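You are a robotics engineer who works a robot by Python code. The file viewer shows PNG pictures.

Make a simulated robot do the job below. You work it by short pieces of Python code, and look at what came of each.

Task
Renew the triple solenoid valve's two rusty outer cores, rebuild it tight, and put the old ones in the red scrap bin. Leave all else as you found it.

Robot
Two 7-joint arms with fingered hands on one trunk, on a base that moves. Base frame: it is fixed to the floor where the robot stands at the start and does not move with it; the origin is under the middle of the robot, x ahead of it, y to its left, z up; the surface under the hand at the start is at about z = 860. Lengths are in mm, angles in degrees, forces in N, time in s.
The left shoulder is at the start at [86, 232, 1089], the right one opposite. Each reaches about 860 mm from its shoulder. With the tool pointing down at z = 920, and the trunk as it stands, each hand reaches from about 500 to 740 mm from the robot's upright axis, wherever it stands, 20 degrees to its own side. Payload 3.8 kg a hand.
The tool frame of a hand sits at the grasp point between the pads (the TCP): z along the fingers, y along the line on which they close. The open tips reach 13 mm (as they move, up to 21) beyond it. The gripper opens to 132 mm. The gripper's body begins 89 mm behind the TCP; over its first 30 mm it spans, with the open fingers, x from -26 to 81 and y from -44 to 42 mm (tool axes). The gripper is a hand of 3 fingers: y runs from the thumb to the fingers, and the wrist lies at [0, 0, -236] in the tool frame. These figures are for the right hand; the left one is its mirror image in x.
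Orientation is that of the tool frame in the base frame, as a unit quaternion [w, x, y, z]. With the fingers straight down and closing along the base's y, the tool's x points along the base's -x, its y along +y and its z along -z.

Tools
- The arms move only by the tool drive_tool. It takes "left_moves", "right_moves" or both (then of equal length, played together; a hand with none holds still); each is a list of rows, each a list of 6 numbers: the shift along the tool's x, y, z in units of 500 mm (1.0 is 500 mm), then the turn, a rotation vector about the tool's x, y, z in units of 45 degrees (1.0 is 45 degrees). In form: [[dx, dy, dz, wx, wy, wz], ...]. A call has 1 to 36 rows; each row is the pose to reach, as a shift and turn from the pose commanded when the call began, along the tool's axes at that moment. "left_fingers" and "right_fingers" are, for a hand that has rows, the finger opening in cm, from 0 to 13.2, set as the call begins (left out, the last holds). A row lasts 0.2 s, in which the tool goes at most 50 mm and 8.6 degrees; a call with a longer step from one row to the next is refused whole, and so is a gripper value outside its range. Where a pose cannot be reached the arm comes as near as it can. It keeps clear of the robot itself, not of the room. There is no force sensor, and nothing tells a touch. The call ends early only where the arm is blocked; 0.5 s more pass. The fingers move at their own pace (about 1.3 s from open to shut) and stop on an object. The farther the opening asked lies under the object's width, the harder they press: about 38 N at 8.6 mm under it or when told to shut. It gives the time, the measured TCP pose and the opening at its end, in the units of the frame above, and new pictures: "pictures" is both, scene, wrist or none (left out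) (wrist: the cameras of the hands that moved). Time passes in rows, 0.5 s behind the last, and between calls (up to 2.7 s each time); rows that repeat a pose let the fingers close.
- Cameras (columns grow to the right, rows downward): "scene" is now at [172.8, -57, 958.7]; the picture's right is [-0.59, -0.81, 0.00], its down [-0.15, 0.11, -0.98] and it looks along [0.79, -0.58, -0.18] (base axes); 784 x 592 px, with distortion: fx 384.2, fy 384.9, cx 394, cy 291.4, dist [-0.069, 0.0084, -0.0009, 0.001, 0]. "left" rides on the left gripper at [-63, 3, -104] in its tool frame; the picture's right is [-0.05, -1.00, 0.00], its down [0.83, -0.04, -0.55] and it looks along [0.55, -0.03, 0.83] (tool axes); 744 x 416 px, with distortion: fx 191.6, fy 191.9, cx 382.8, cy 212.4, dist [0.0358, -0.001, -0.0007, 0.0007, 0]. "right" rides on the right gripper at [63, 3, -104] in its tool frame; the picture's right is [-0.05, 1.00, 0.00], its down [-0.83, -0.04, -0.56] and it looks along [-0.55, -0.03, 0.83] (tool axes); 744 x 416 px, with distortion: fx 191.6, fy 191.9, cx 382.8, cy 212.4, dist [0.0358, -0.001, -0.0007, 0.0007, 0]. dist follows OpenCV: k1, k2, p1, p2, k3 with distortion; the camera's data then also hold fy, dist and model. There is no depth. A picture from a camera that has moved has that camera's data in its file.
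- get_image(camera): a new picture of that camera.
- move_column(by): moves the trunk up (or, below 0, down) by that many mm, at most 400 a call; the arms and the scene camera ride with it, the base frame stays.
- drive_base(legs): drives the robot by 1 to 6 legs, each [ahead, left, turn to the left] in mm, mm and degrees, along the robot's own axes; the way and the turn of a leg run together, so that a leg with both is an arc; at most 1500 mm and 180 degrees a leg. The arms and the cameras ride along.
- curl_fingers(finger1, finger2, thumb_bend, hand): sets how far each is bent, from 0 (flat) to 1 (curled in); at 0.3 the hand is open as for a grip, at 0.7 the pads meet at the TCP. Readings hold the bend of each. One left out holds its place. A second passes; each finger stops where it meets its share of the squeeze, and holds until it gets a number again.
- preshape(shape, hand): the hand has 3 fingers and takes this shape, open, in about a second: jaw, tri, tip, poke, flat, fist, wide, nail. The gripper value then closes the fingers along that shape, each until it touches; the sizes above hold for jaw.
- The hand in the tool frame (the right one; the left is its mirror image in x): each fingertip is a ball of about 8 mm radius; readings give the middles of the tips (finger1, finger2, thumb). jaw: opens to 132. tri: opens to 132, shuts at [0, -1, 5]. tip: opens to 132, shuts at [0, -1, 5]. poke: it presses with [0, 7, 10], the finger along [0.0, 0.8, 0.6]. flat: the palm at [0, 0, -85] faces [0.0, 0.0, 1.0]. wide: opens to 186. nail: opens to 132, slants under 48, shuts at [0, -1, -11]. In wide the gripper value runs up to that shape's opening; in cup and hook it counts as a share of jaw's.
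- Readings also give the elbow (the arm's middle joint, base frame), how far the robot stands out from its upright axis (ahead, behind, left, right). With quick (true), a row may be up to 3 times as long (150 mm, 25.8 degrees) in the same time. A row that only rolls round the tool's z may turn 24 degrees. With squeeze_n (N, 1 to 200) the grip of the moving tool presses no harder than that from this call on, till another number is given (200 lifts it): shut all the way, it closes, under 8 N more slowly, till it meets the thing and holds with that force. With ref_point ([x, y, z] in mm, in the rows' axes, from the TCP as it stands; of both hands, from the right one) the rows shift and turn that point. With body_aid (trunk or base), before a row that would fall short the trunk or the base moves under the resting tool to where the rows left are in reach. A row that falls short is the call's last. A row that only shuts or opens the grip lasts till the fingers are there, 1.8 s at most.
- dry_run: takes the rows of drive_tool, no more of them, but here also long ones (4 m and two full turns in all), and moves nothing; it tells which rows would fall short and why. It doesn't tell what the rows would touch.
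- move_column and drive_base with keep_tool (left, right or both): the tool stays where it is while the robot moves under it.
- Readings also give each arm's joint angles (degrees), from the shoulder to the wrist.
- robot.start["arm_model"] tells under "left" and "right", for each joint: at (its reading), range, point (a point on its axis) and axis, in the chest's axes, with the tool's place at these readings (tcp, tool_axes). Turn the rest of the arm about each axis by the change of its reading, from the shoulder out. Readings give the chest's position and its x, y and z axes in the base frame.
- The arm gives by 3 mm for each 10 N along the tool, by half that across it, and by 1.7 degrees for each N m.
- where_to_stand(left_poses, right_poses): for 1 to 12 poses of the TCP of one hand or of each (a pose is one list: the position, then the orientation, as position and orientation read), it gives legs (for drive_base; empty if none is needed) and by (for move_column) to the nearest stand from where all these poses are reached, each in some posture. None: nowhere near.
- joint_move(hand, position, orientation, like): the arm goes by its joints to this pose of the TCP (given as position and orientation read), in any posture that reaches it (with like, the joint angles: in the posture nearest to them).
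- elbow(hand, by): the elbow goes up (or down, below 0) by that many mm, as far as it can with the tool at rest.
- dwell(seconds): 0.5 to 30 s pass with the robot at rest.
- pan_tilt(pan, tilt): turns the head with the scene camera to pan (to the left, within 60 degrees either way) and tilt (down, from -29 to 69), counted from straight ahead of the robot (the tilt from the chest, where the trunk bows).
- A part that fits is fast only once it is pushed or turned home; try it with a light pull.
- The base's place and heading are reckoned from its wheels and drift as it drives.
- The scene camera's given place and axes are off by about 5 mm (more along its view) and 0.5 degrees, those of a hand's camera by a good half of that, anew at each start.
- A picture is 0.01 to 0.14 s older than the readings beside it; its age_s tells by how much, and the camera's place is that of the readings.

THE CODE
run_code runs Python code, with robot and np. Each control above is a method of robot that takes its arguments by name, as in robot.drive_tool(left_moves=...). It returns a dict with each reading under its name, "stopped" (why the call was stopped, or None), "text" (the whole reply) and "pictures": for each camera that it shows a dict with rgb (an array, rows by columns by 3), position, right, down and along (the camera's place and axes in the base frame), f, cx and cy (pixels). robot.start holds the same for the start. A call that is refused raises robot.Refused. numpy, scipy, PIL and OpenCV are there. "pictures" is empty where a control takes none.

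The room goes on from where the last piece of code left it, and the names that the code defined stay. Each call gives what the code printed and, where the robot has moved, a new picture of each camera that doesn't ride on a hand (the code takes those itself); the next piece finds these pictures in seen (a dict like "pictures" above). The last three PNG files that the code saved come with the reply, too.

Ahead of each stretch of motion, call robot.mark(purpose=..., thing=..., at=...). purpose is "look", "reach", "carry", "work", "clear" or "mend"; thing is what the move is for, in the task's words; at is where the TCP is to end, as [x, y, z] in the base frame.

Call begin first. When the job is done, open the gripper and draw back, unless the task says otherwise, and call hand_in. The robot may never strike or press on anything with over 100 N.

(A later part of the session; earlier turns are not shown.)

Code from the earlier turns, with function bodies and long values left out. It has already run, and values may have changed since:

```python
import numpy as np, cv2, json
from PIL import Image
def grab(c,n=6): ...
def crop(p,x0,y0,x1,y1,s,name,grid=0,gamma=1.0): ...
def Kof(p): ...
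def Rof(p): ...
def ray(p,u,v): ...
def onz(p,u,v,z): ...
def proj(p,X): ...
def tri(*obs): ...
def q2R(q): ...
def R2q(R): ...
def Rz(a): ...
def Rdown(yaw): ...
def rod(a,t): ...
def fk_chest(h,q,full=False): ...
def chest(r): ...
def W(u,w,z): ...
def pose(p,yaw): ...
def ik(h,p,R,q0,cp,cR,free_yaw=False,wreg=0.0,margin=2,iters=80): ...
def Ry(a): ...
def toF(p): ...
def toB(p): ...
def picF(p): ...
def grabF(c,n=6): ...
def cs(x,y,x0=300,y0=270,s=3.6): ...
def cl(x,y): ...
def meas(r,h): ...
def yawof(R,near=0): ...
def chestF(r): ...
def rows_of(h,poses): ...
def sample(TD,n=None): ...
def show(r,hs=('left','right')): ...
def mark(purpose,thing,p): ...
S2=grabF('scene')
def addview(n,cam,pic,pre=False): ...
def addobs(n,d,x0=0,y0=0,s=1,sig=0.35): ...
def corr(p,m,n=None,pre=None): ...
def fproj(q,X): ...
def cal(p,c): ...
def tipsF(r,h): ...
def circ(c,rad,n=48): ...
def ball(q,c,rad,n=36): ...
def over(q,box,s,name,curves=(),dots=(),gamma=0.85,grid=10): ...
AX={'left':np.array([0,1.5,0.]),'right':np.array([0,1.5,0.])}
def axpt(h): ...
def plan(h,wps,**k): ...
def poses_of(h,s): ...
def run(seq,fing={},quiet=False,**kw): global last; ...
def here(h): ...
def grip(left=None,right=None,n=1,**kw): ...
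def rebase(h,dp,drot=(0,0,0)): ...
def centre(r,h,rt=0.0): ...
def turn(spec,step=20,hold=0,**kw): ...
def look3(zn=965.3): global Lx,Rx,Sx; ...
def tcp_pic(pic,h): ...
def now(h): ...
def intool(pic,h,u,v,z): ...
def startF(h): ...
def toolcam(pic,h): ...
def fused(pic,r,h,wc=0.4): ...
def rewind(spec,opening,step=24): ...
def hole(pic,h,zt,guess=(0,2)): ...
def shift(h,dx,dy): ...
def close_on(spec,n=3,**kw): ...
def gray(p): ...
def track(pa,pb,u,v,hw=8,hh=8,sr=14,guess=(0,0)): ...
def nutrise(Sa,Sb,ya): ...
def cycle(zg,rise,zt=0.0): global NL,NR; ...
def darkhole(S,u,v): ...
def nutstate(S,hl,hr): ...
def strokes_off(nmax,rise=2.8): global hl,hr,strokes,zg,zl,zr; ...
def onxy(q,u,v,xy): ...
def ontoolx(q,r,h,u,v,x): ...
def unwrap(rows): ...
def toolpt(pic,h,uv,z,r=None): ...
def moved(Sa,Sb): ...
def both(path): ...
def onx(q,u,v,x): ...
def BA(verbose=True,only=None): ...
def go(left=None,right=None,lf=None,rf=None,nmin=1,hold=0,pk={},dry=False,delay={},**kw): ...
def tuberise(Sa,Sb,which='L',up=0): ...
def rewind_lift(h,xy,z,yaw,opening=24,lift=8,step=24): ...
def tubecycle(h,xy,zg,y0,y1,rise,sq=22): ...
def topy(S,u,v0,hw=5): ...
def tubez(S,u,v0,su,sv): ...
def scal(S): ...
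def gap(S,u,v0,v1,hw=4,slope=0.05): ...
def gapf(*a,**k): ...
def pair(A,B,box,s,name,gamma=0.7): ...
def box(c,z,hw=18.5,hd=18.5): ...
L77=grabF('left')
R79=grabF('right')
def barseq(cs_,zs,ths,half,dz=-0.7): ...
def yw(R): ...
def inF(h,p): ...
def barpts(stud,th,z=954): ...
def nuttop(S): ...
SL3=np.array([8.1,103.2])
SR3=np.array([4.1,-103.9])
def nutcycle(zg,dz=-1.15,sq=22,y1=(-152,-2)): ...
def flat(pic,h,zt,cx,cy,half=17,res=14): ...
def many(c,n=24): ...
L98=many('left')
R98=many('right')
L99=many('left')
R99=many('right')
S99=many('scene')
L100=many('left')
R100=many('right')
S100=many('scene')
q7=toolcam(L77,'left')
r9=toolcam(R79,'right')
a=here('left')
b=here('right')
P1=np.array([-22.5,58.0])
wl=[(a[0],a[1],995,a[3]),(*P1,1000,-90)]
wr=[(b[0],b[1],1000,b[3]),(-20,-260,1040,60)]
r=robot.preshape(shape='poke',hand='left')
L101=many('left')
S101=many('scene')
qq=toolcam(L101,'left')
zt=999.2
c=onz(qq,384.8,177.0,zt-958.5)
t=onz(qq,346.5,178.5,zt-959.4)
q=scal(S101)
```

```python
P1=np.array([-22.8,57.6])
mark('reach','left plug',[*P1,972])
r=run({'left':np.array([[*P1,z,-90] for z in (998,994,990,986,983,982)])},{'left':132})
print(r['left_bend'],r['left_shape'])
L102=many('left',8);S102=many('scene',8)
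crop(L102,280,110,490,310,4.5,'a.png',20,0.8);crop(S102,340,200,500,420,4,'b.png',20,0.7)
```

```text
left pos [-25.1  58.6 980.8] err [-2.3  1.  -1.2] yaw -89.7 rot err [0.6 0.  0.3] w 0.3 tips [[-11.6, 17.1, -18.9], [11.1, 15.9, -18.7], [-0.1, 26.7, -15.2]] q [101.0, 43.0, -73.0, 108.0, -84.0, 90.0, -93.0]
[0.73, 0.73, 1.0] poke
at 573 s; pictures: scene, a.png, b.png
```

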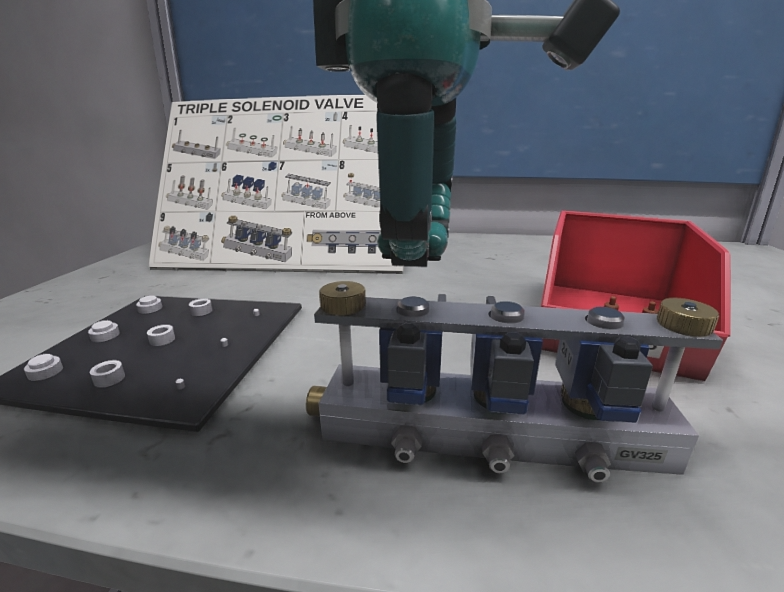

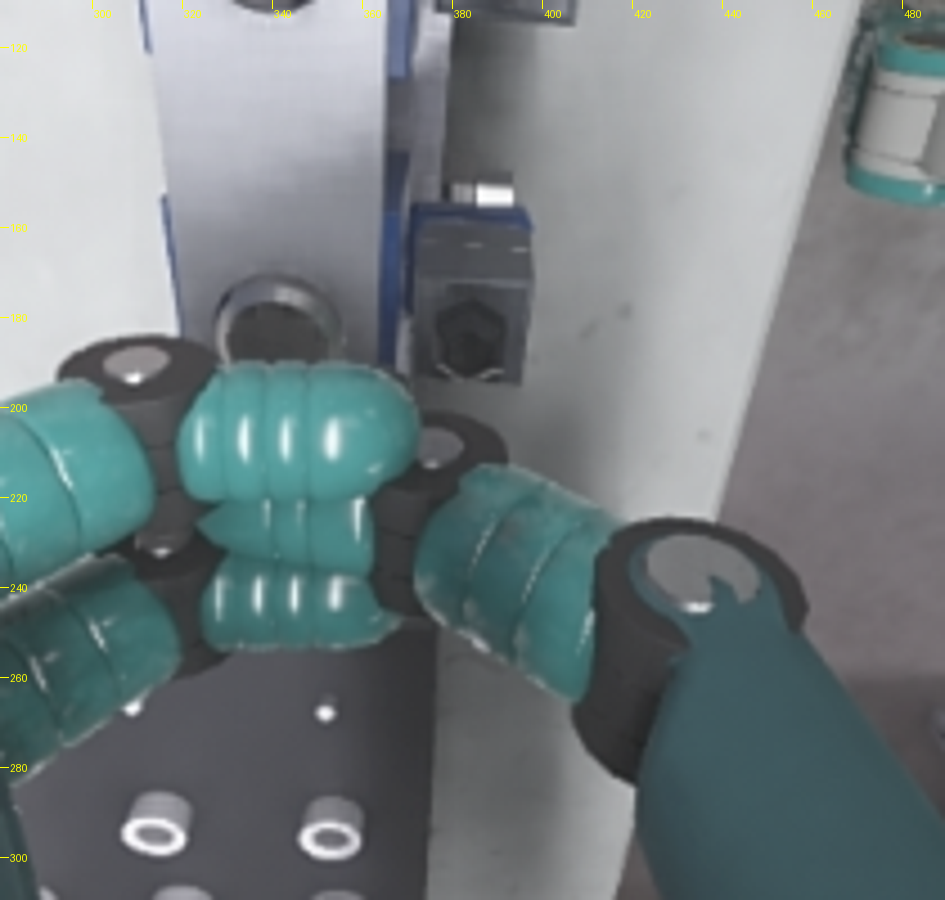

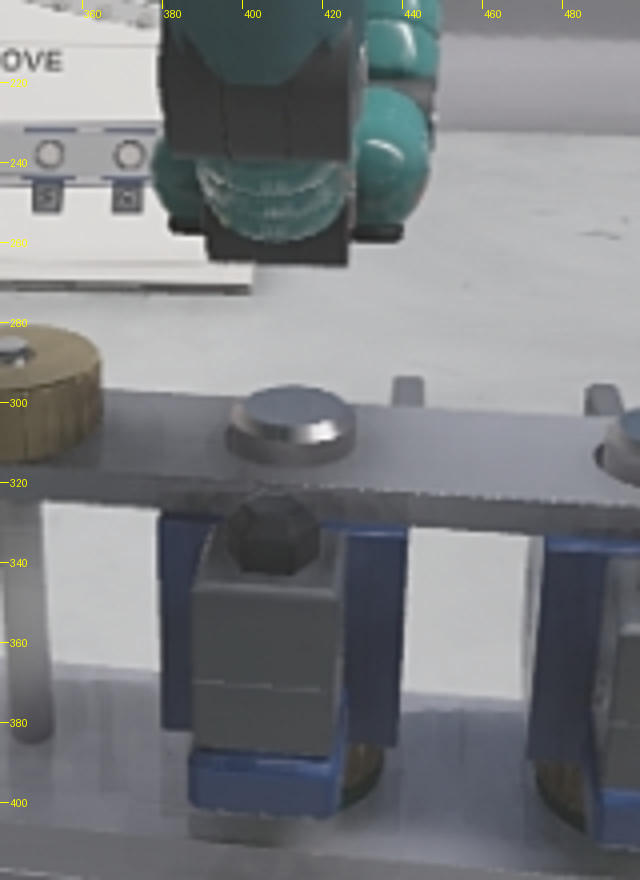

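```python
r=robot.curl_fingers(thumb_bend=0.7,hand='left');last=r;show(r,['left']);print(r['left_bend'],r['left_shape'])
L103=many('left',8);S103=many('scene',8)
crop(L103,280,110,490,310,4.5,'a.png',20,0.8);crop(S103,340,200,500,420,4,'b.png',20,0.7)
```

```text
left pos [-25.1  58.7 981.1] err [-2.3  1.1 -0.9] yaw -89.7 rot err [0.6 0.  0.3] w 0.3 tips [[-11.8, 10.8, -24.2], [12.3, 11.1, -22.8], [0.0, 19.7, -21.1]] q [101.0, 43.0, -73.0, 108.0, -84.0, 90.0, -93.0]
[0.77, 0.76, 0.95] fingers
at 574 s; pictures: scene, a.png, b.png
```

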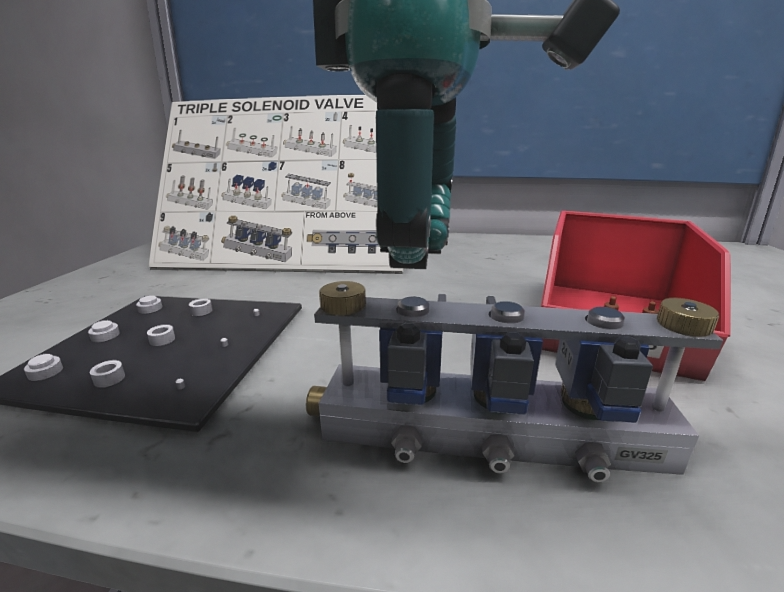

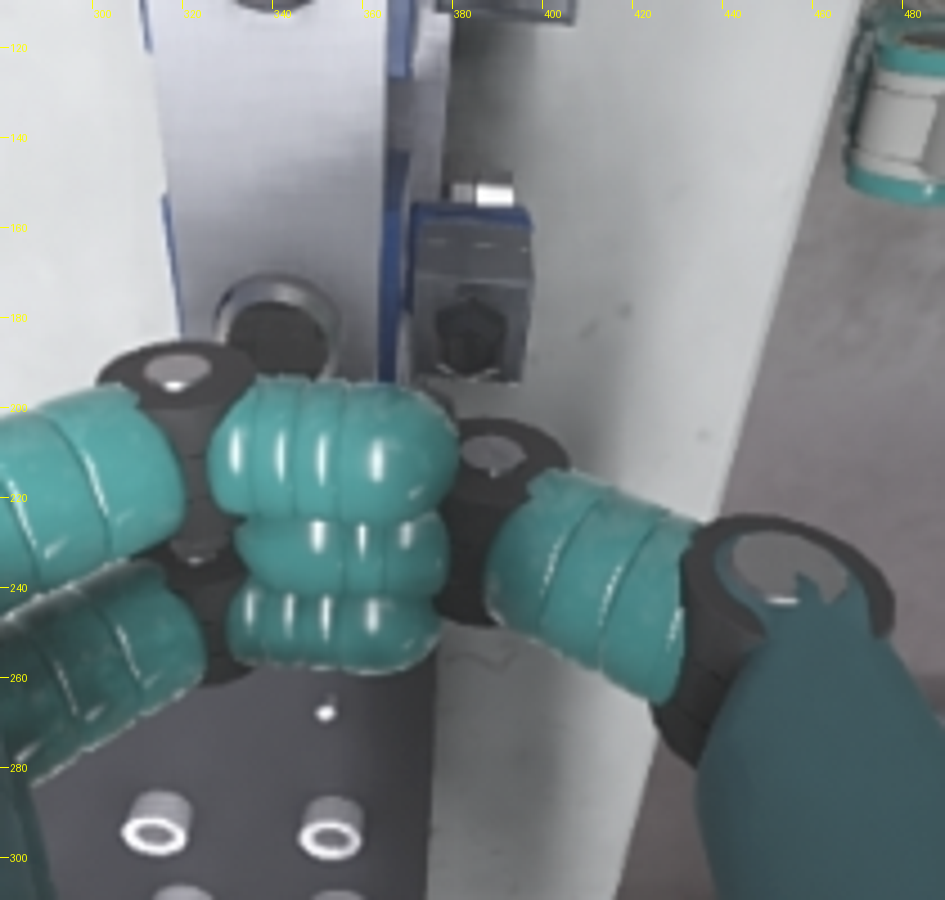

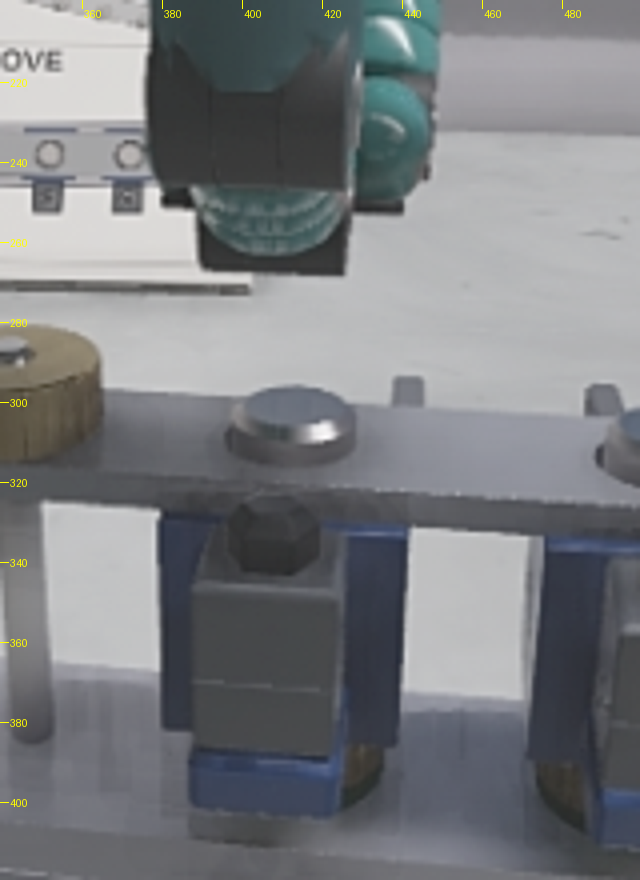

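```python
mark('mend','left hand, thumb caught between its fingers',[*P1,982])
r=robot.preshape(shape='jaw',hand='left');last=r;show(r,['left']);print(r['left_bend'],r['left_shape'])
S104=many('scene',8);print(moved(S103,S104))
```

```text
left pos [-25.1  58.7 981. ] err [-2.3  1.1 -1. ] yaw -89.7 rot err [0.6 0.  0.3] w 130.8 tips [[-12.7, 72.1, 6.6], [11.7, 72.6, 5.2], [0.3, -72.3, 5.0]] q [101.0, 43.0, -73.0, 108.0, -84.0, 90.0, -93.0]
[0.31, 0.31, 0.31] jaw
{'peg1': (array([0., 0.]), 1.0), 'port1': (array([0., 0.]), 1.0), 'port3': (array([0., 0.]), 1.0)}
at 575 s; pictures: scene
```

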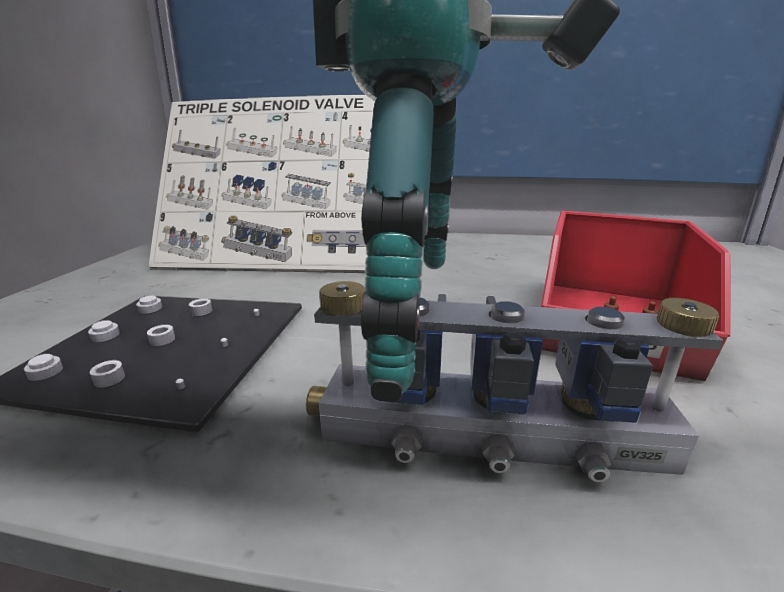

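```python
c=onz(toolcam(L103,'left'),384.3,186.0,981-957.5);print(c)
CAP1=inF('left',c+[0,1.0,0])[:2];print(CAP1)
AX['left']=np.array([12,8.5,0.]);a=here('left')
mark('reach','left plug',[CAP1[0]-8.5,CAP1[1]-12,974])
t=np.array([0.08,0.25,0.45,0.65,0.85,0.97,1.0]);zz=[982,982,982,981,979,976.5,975]
r=run({'left':np.array([[*(a[:2]+u*(CAP1-a[:2])),z,-90] for u,z in zip(t,zz)])},{'left':0})
L105=many('left',8);S105=many('scene',8)
crop(L105,320,150,450,260,7,'a.png',10,0.8);crop(S105,350,240,500,420,5,'b.png',10,0.7)
```

```text
[-1.3  0.3 23.5]
[-21.5  56.3]
left pos [-31.1  46.  975. ] err [-1.1  1.8 -0. ] yaw -89.7 rot err [0.6 0.  0.3] w 87.3 tips [[-11.8, 49.0, 4.9], [12.3, 49.0, 4.1], [-0.3, -53.7, 4.2]] q [102.0, 41.0, -75.0, 108.0, -84.0, 88.0, -91.0]
at 577 s; pictures: scene, a.png, b.png
```

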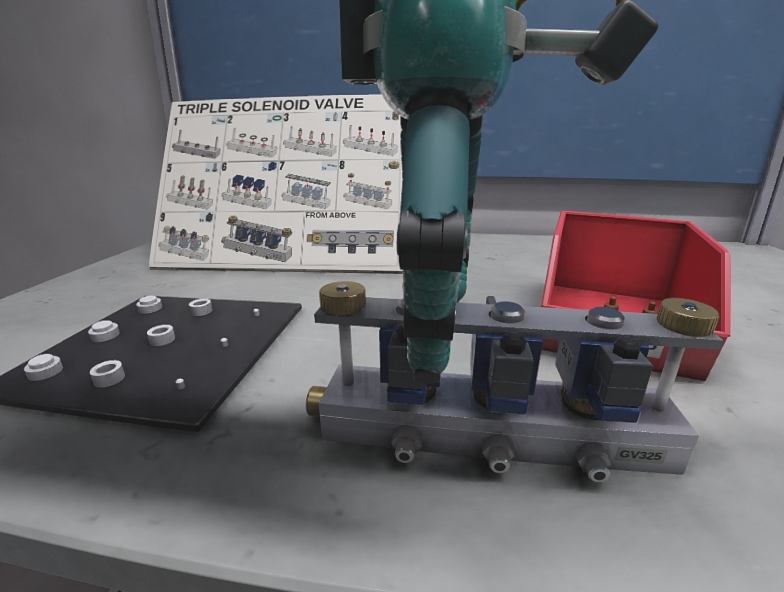

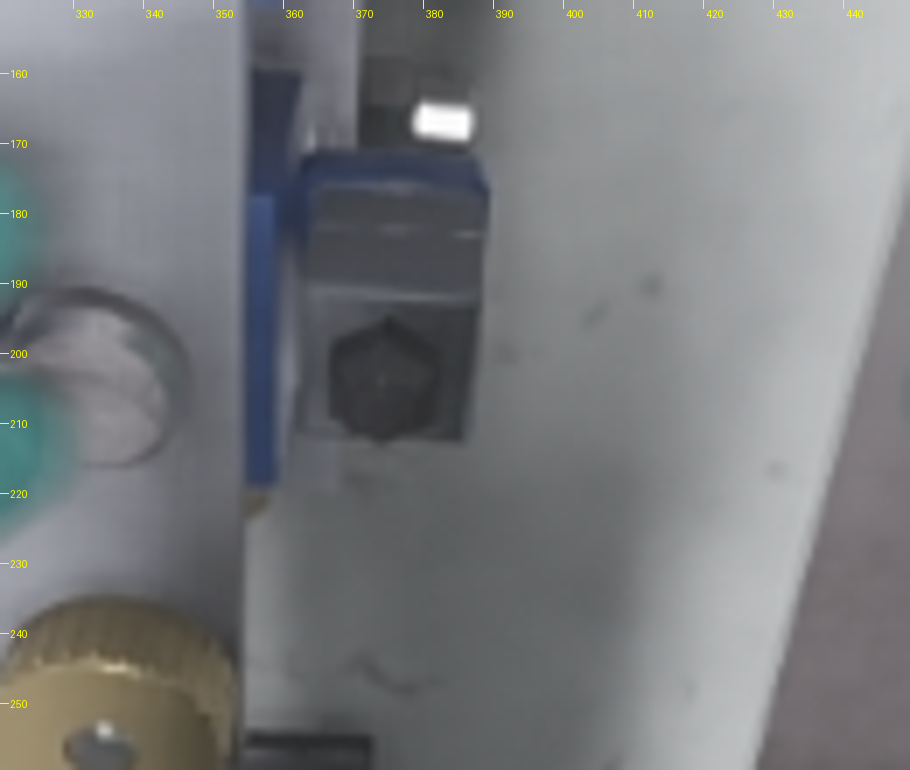

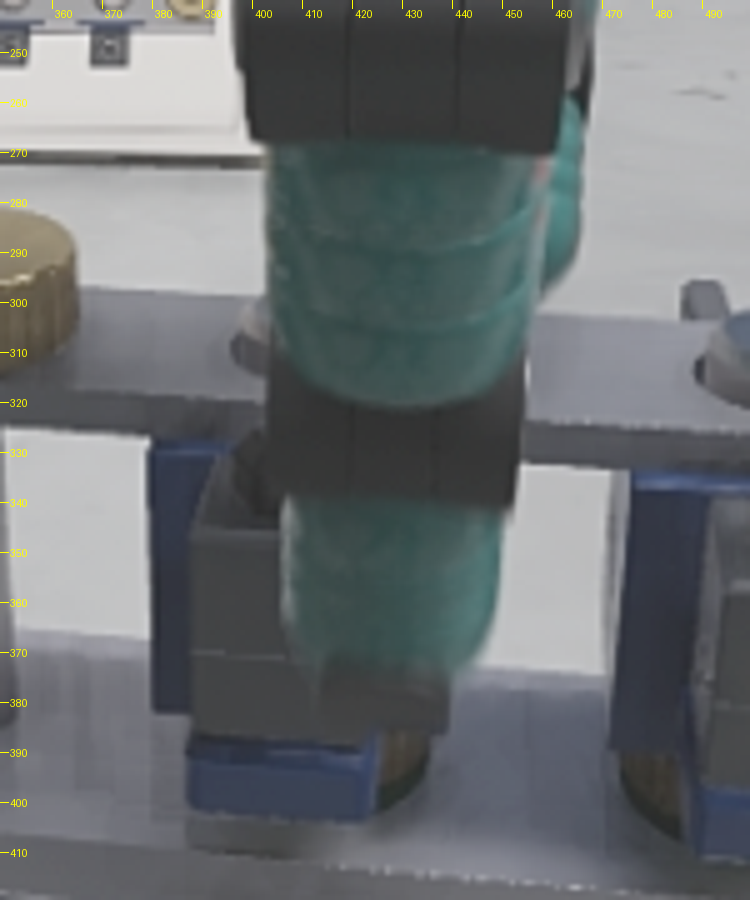

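```python
L106=many('left',8);S106=many('scene',8)
print(onz(toolcam(L105,'left'),374.2,205.3,975-957.5))
crop(L106,320,150,450,260,7,'a.png',10,0.8);crop(S106,350,240,500,420,5,'b.png',10,0.7)
```

```text
[11.9  7.1 17.5]
at 579 s; pictures: a.png, b.png
```

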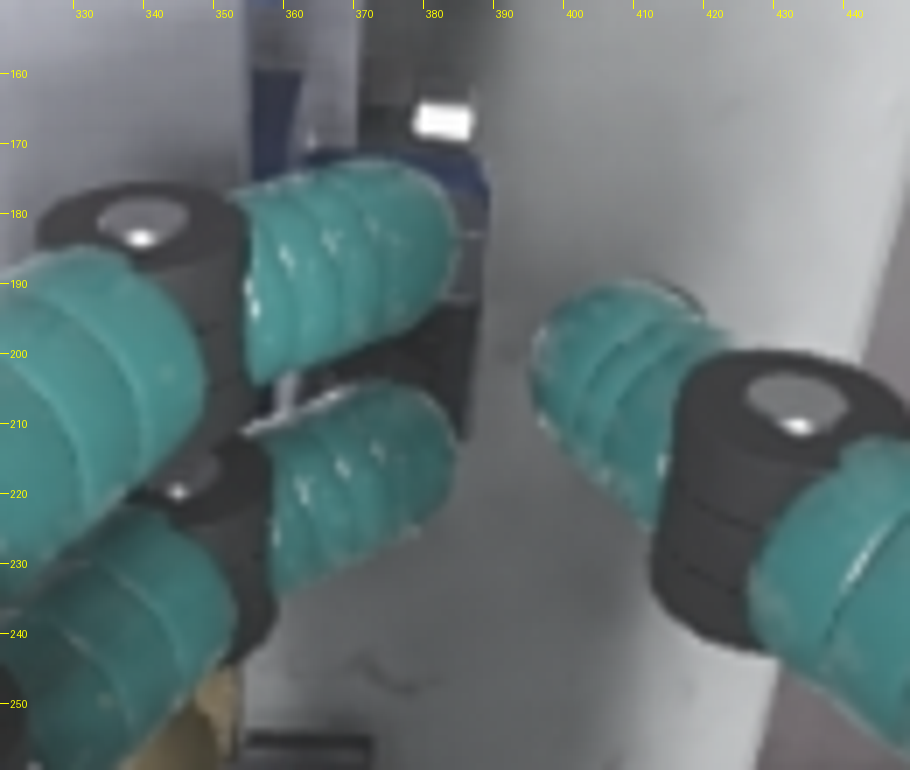

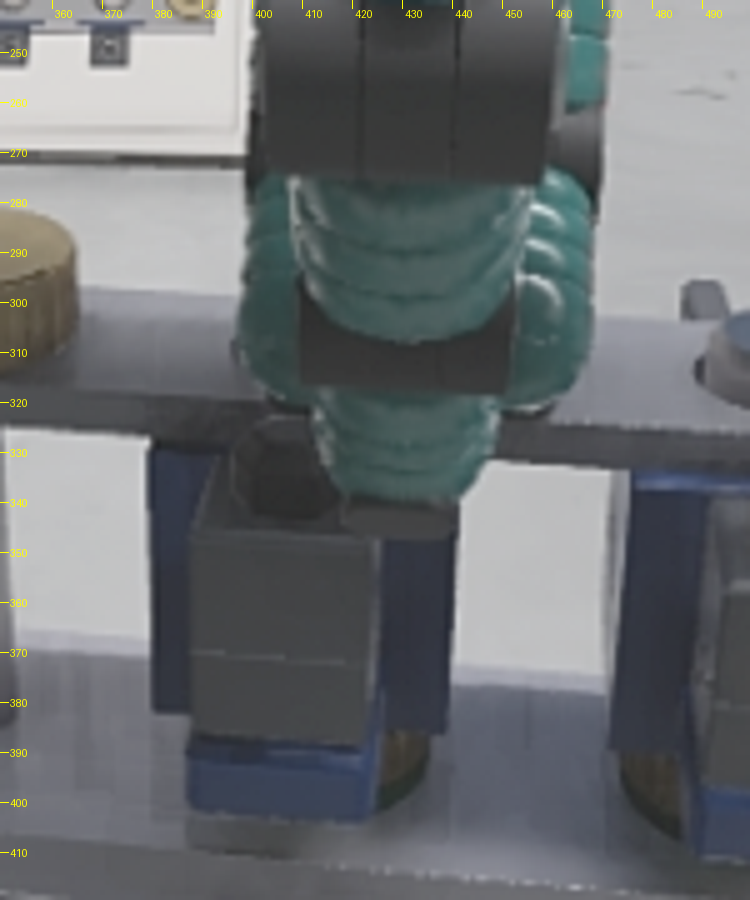

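```python
mark('work','press the left plug home',[CAP1[0]-8.5,CAP1[1]-12,965.5])
r=run({'left':np.array([[*CAP1,z,-90] for z in (974,972,970,968,966.5,965.5)])})
L107=many('left',8);S107=many('scene',8);print(moved(S106,S107))
pair(S106,S107,(370,300,470,415),5.5,'b.png',0.7);crop(L107,320,150,450,260,6,'a.png',10,0.8)
```

```text
left pos [-30.7  45.3 965.3] err [-0.7  1.  -0.2] yaw -89.7 rot err [0.6 0.  0.3] w 0.0 tips [[-12.3, -3.8, 1.5], [12.5, -4.0, 1.9], [-0.2, 6.3, -1.8]] q [101.0, 41.0, -75.0, 108.0, -85.0, 88.0, -91.0]
{'peg1': (array([0., 0.]), 1.0), 'port1': (array([0., 0.]), 0.99), 'port3': (array([0., 0.]), 1.0)}
at 582 s; pictures: scene, b.png, a.png
```

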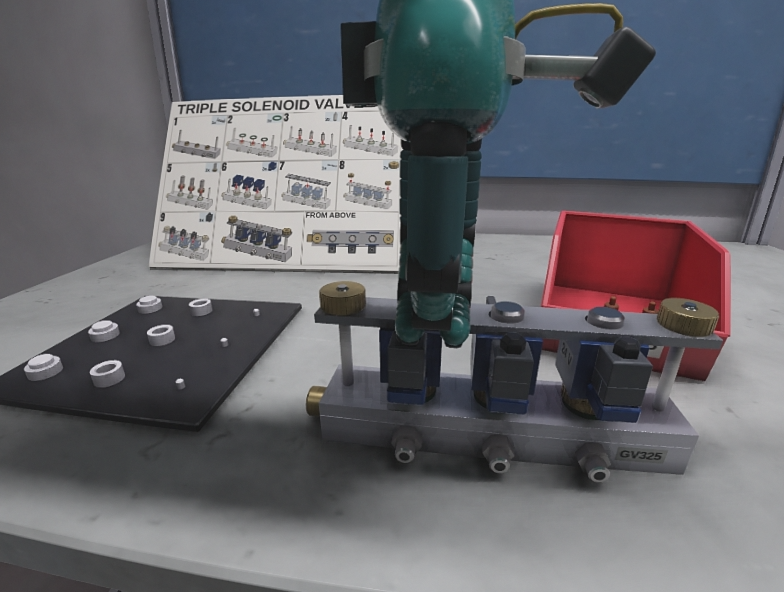

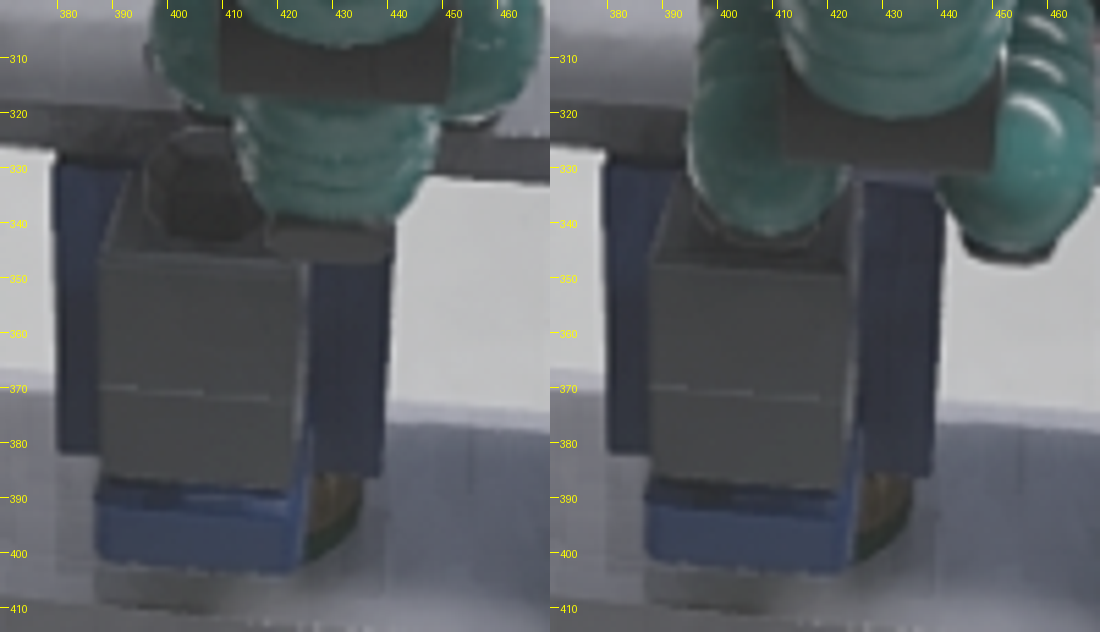

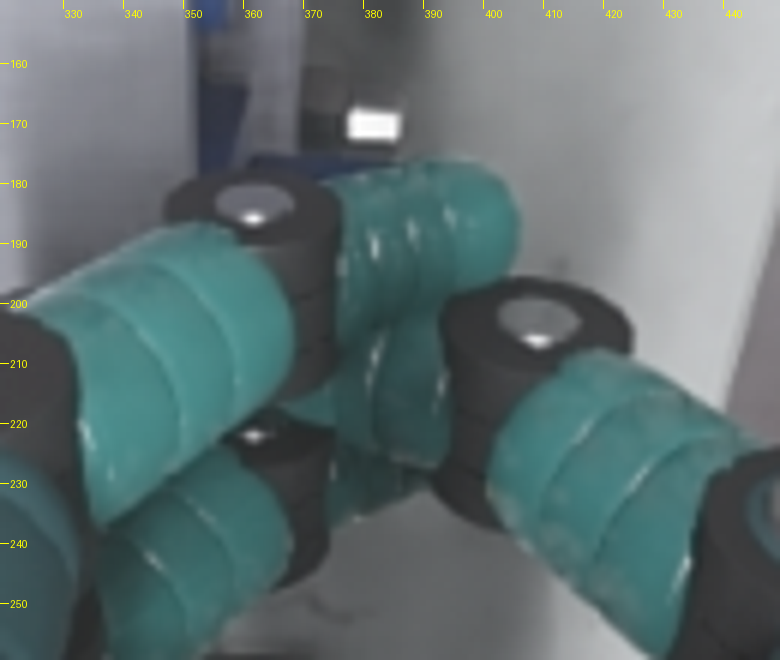

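```python
mark('mend','left plug, fingertip missed its cap',[CAP1[0]-11,CAP1[1]-12,975])
r=run({'left':np.array([[*CAP1,z,-90] for z in (970,976)])},quiet=True)
AX['left']=np.array([12,11.8,0.])
r=run({'left':np.array([[*CAP1,z,-90] for z in (976,975.5,975)])},{'left':7},squeeze_n=200)
L108=many('left',8);S108=many('scene',8);print(moved(S106,S108))
pair(S106,S108,(370,300,470,415),5.5,'b.png',0.7);crop(L108,320,150,450,260,6,'a.png',10,0.8)
```

```text
left pos [-34.5  44.9 973.4] err [-1.2  0.7 -1.6] yaw -89.9 rot err [0.6 0.  0.1] w 0.0 tips [[-12.0, -3.6, -0.3], [12.8, -2.6, 0.5], [-0.6, 5.8, -3.8]] q [102.0, 41.0, -75.0, 108.0, -84.0, 88.0, -91.0]
{'peg1': (array([0., 0.]), 1.0), 'port1': (array([0., 0.]), 0.96), 'port3': (array([0., 0.]), 1.0)}
at 584 s; pictures: scene, b.png, a.png
```

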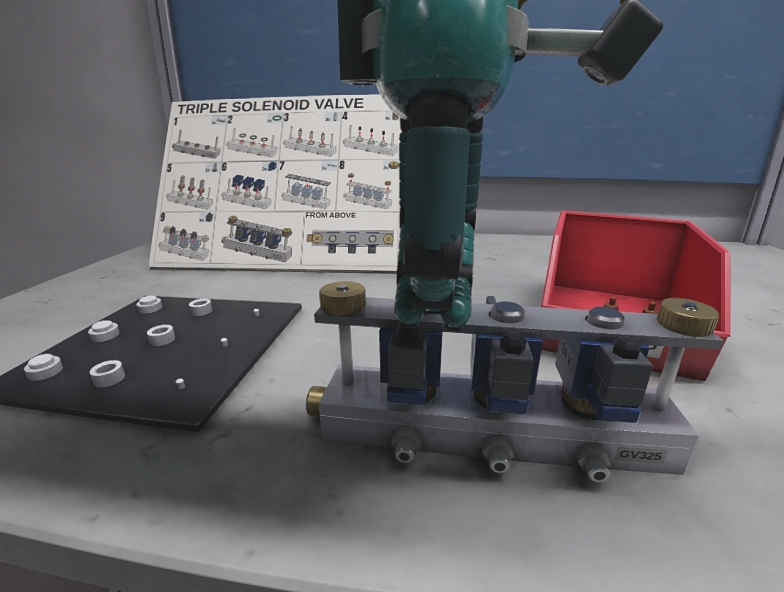

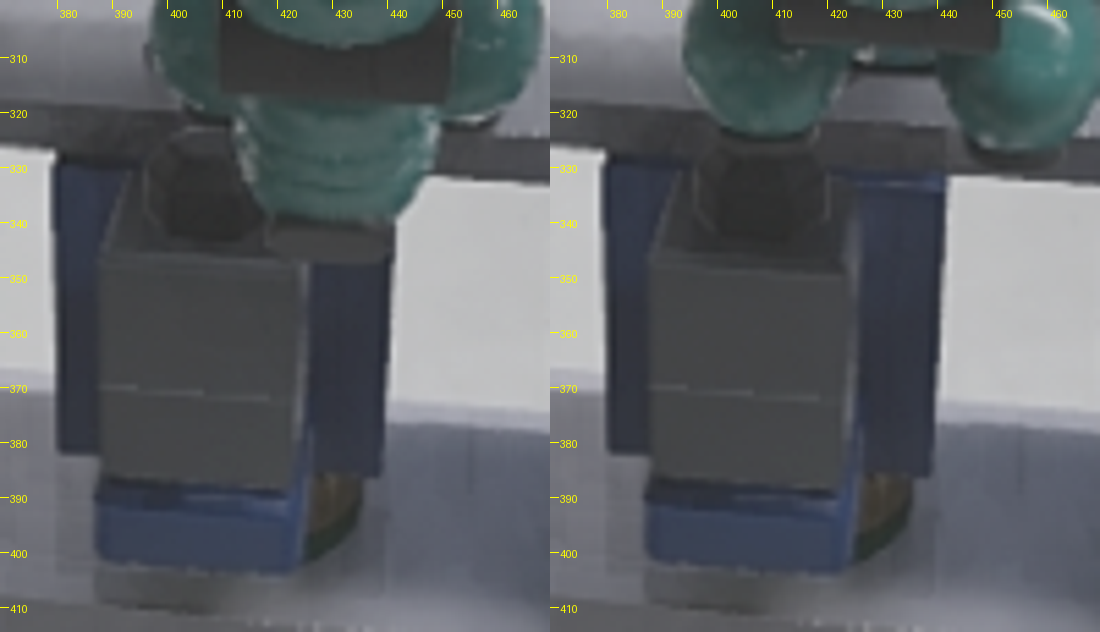

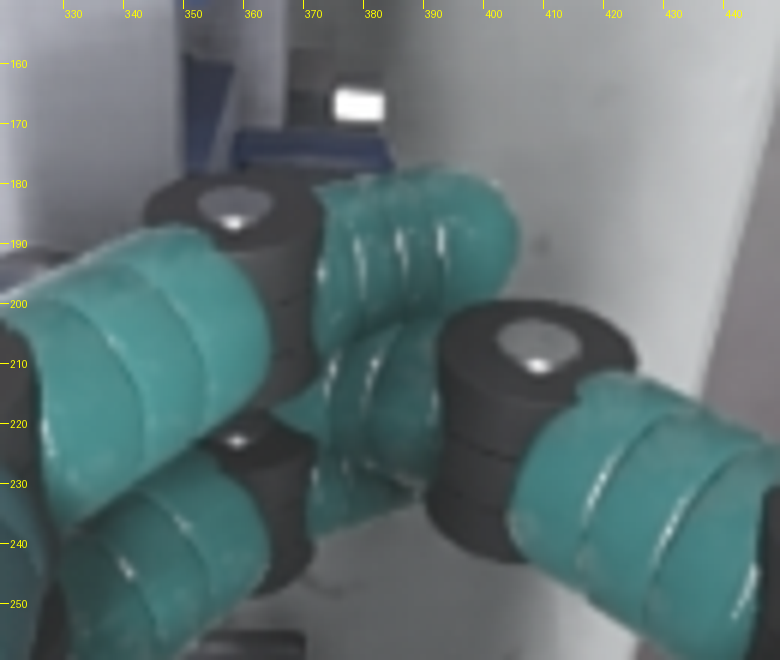

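```python
AX['left']=np.array([12,20.3,0.]);a=here('left')
r=run({'left':np.array([[*(a[:2]+u*(CAP1-a[:2])),z,-90] for u,z in ((0.2,976),(0.6,976),(0.9,976),(1,975.5))])},{'left':24})
L109=many('left',8);S109=many('scene',8);print(moved(S106,S109))
pair(S106,S109,(370,280,470,415),5.5,'b.png',0.7);crop(L109,320,150,450,260,6,'a.png',10,0.8)
```

```text
left pos [-43.   45.2 974. ] err [-1.2  0.9 -1.5] yaw -89.7 rot err [0.6 0.  0.3] w 4.2 tips [[-11.5, -1.4, -3.2], [12.4, -1.5, -2.4], [0.0, 2.4, -5.9]] q [102.0, 41.0, -74.0, 110.0, -84.0, 88.0, -89.0]
{'peg1': (array([0., 0.]), 1.0), 'port1': (array([0., 0.]), 0.83), 'port3': (array([0., 0.]), 1.0)}
at 588 s; pictures: scene, b.png, a.png
```

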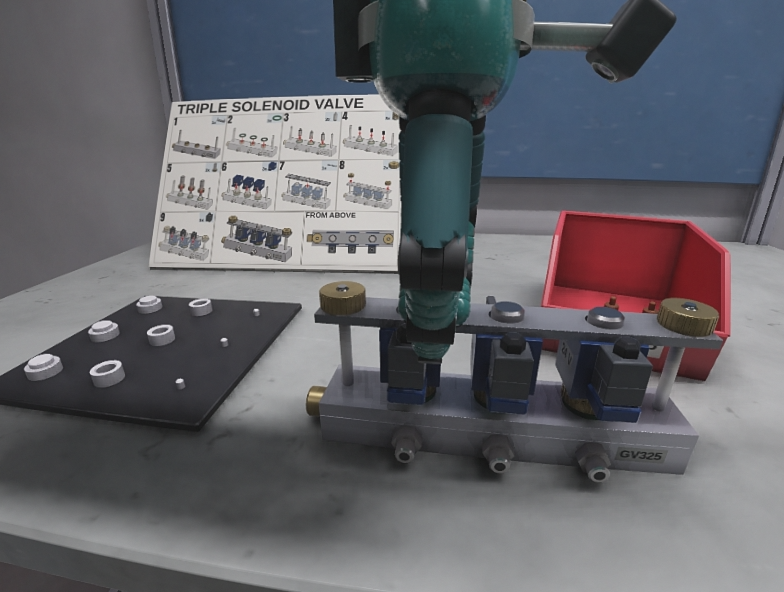

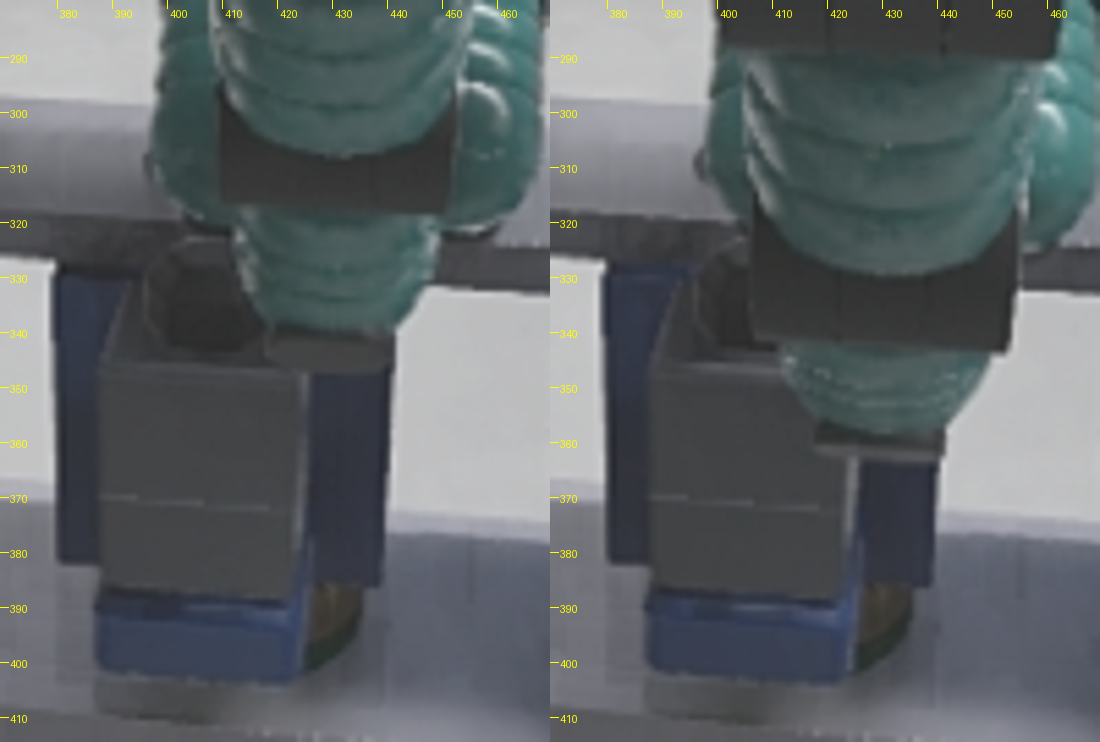

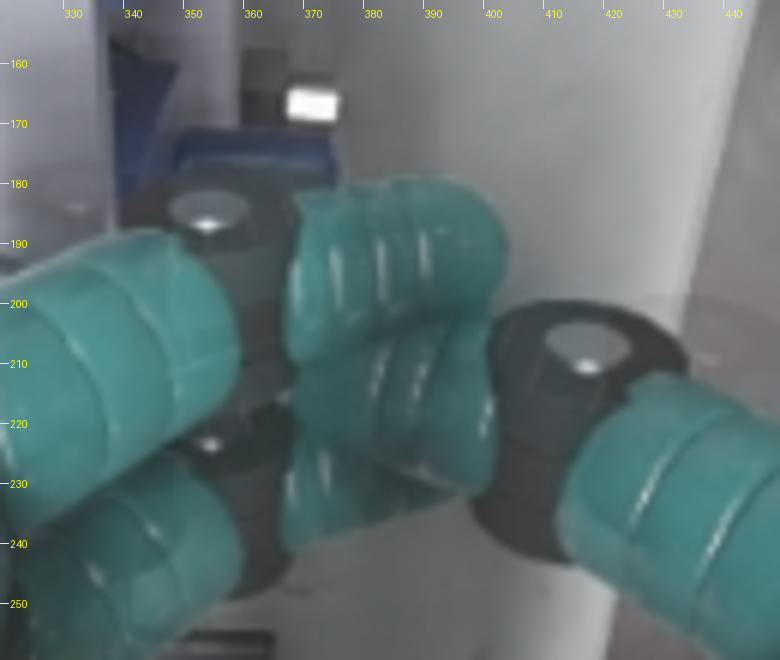

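```python
L110=many('left',8);S110=many('scene',8);print(moved(S106,S110))
qq=toolcam(L110,'left')
over(qq,(320,150,450,260),7,'a.png',[circ((12,20,5),7.5),circ((-12,20,5),7.5),circ((0,-21,4),8),circ((11.9,19,17),6)]);crop(S110,360,270,490,420,6,'b.png',10,0.7)
```

```text
{'peg1': (array([0., 0.]), 1.0), 'port1': (array([0., 0.]), 0.82), 'port3': (array([0., 0.]), 1.0)}
a.png origin 320 150 scale 7
at 588 s; pictures: a.png, b.png
```

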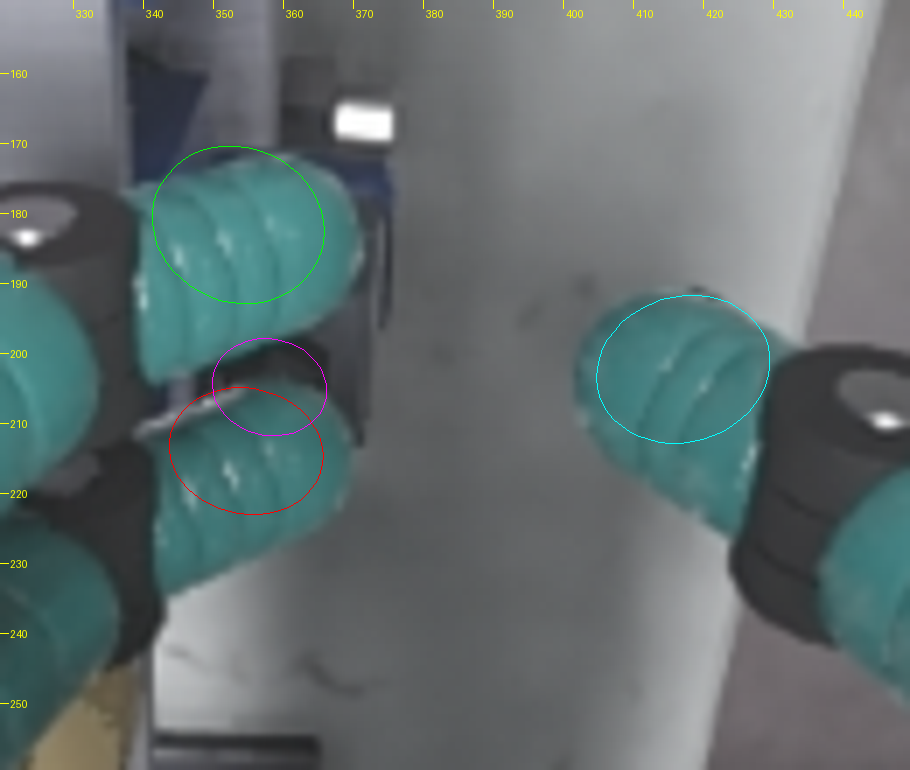

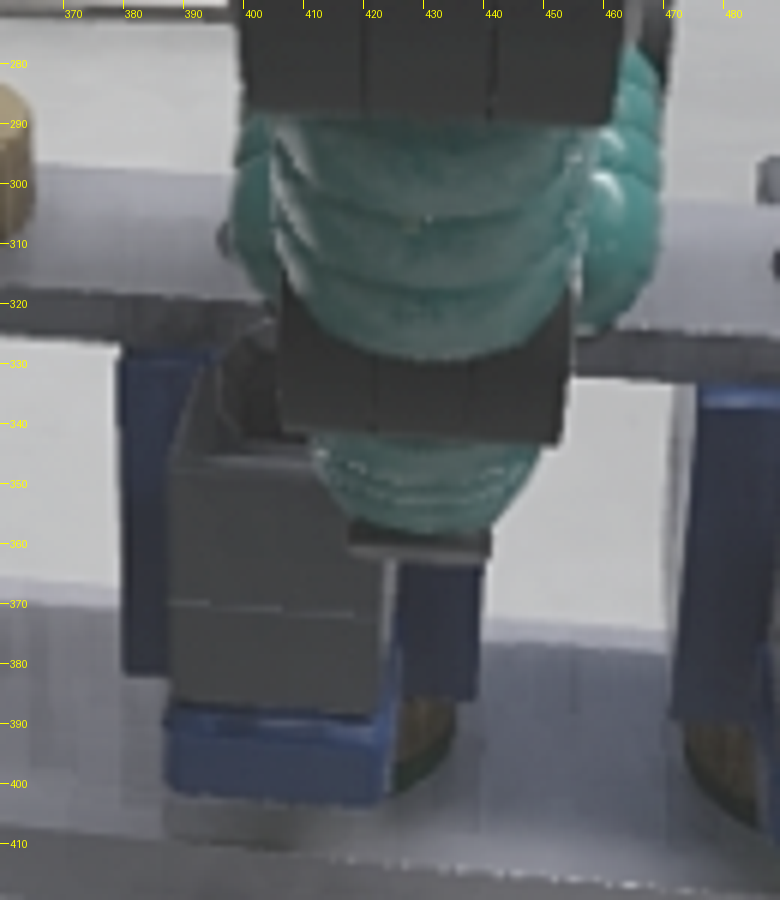

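```python
CAP1b=CAP1+[0.8,0]
mark('work','press the left plug home',[CAP1b[0]-20.3,CAP1b[1]-12,965])
r=run({'left':np.array([[*CAP1b,z,-90] for z in (974,972,970,968,966.3,965)])})
L111=many('left',8);S111=many('scene',8);print(moved(S106,S111))
pair(S110,S111,(370,300,470,415),5.5,'b.png',0.7);crop(L111,320,150,450,260,6,'a.png',10,0.8)
```

```text
left pos [-42.2  45.6 968.5] err [-1.2  1.4  3.5] yaw -89.9 rot err [ 0.6 -0.5  0.1] w 24.2 tips [[-12.3, 19.0, 4.6], [11.8, 17.2, 3.6], [0.0, -20.9, 4.2]] q [101.0, 41.0, -75.0, 110.0, -85.0, 88.0, -89.0]
{'peg1': (array([0.4, 0. ]), 0.99), 'port1': (array([ 0. , -0.2]), 0.84), 'port3': (array([-0.2,  0. ]), 0.99)}
at 590 s; pictures: scene, b.png, a.png
```

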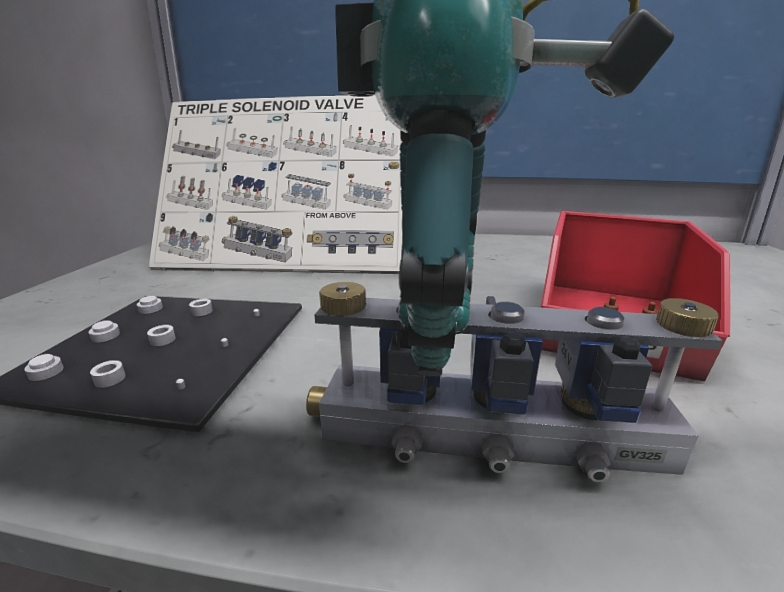

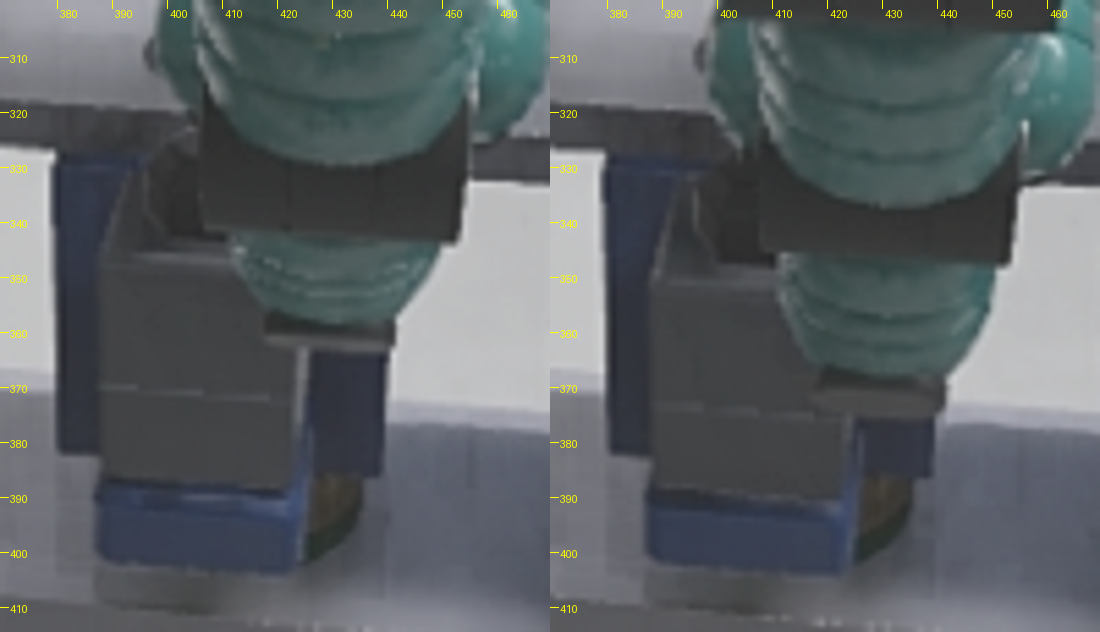

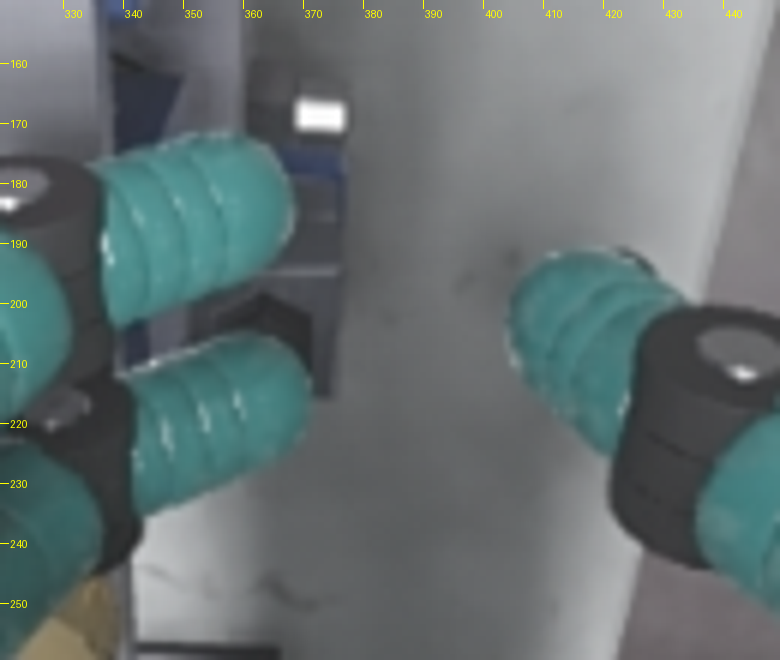

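```python
CAP1c=CAP1b+[2.4,0]
r=run({'left':np.array([[*(CAP1b+u*(CAP1c-CAP1b)),z,-90] for u,z in ((0.4,964.5),(0.8,963.5),(1,962.5))])})
L112=many('left',8);S112=many('scene',16);print(moved(S106,S112))
Image.fromarray(np.hstack([np.array(crop(S2,385,330,455,415,5.5,'b.png',10,0.6))]+[np.array(crop(p,377,326,447,411,5.5,'b.png',10,0.6)) for p in (S111,S112)])).save('b.png');pair(L111,L112,(325,155,395,245),7,'a.png',0.7)
```

```text
left pos [-39.6  44.2 969. ] err [-1.  -0.1  6.5] yaw -89.8 rot err [ 0.7 -0.5  0.2] w 23.9 tips [[-12.3, 19.0, 4.6], [11.5, 17.5, 4.6], [0.0, -20.9, 4.2]] q [101.0, 41.0, -75.0, 110.0, -85.0, 88.0, -89.0]
{'peg1': (array([0.8, 0. ]), 0.99), 'port1': (array([ 0.4, -0.4]), 0.81), 'port3': (array([-0.4, -0.4]), 0.99)}
at 591 s; pictures: scene, b.png, a.png
```

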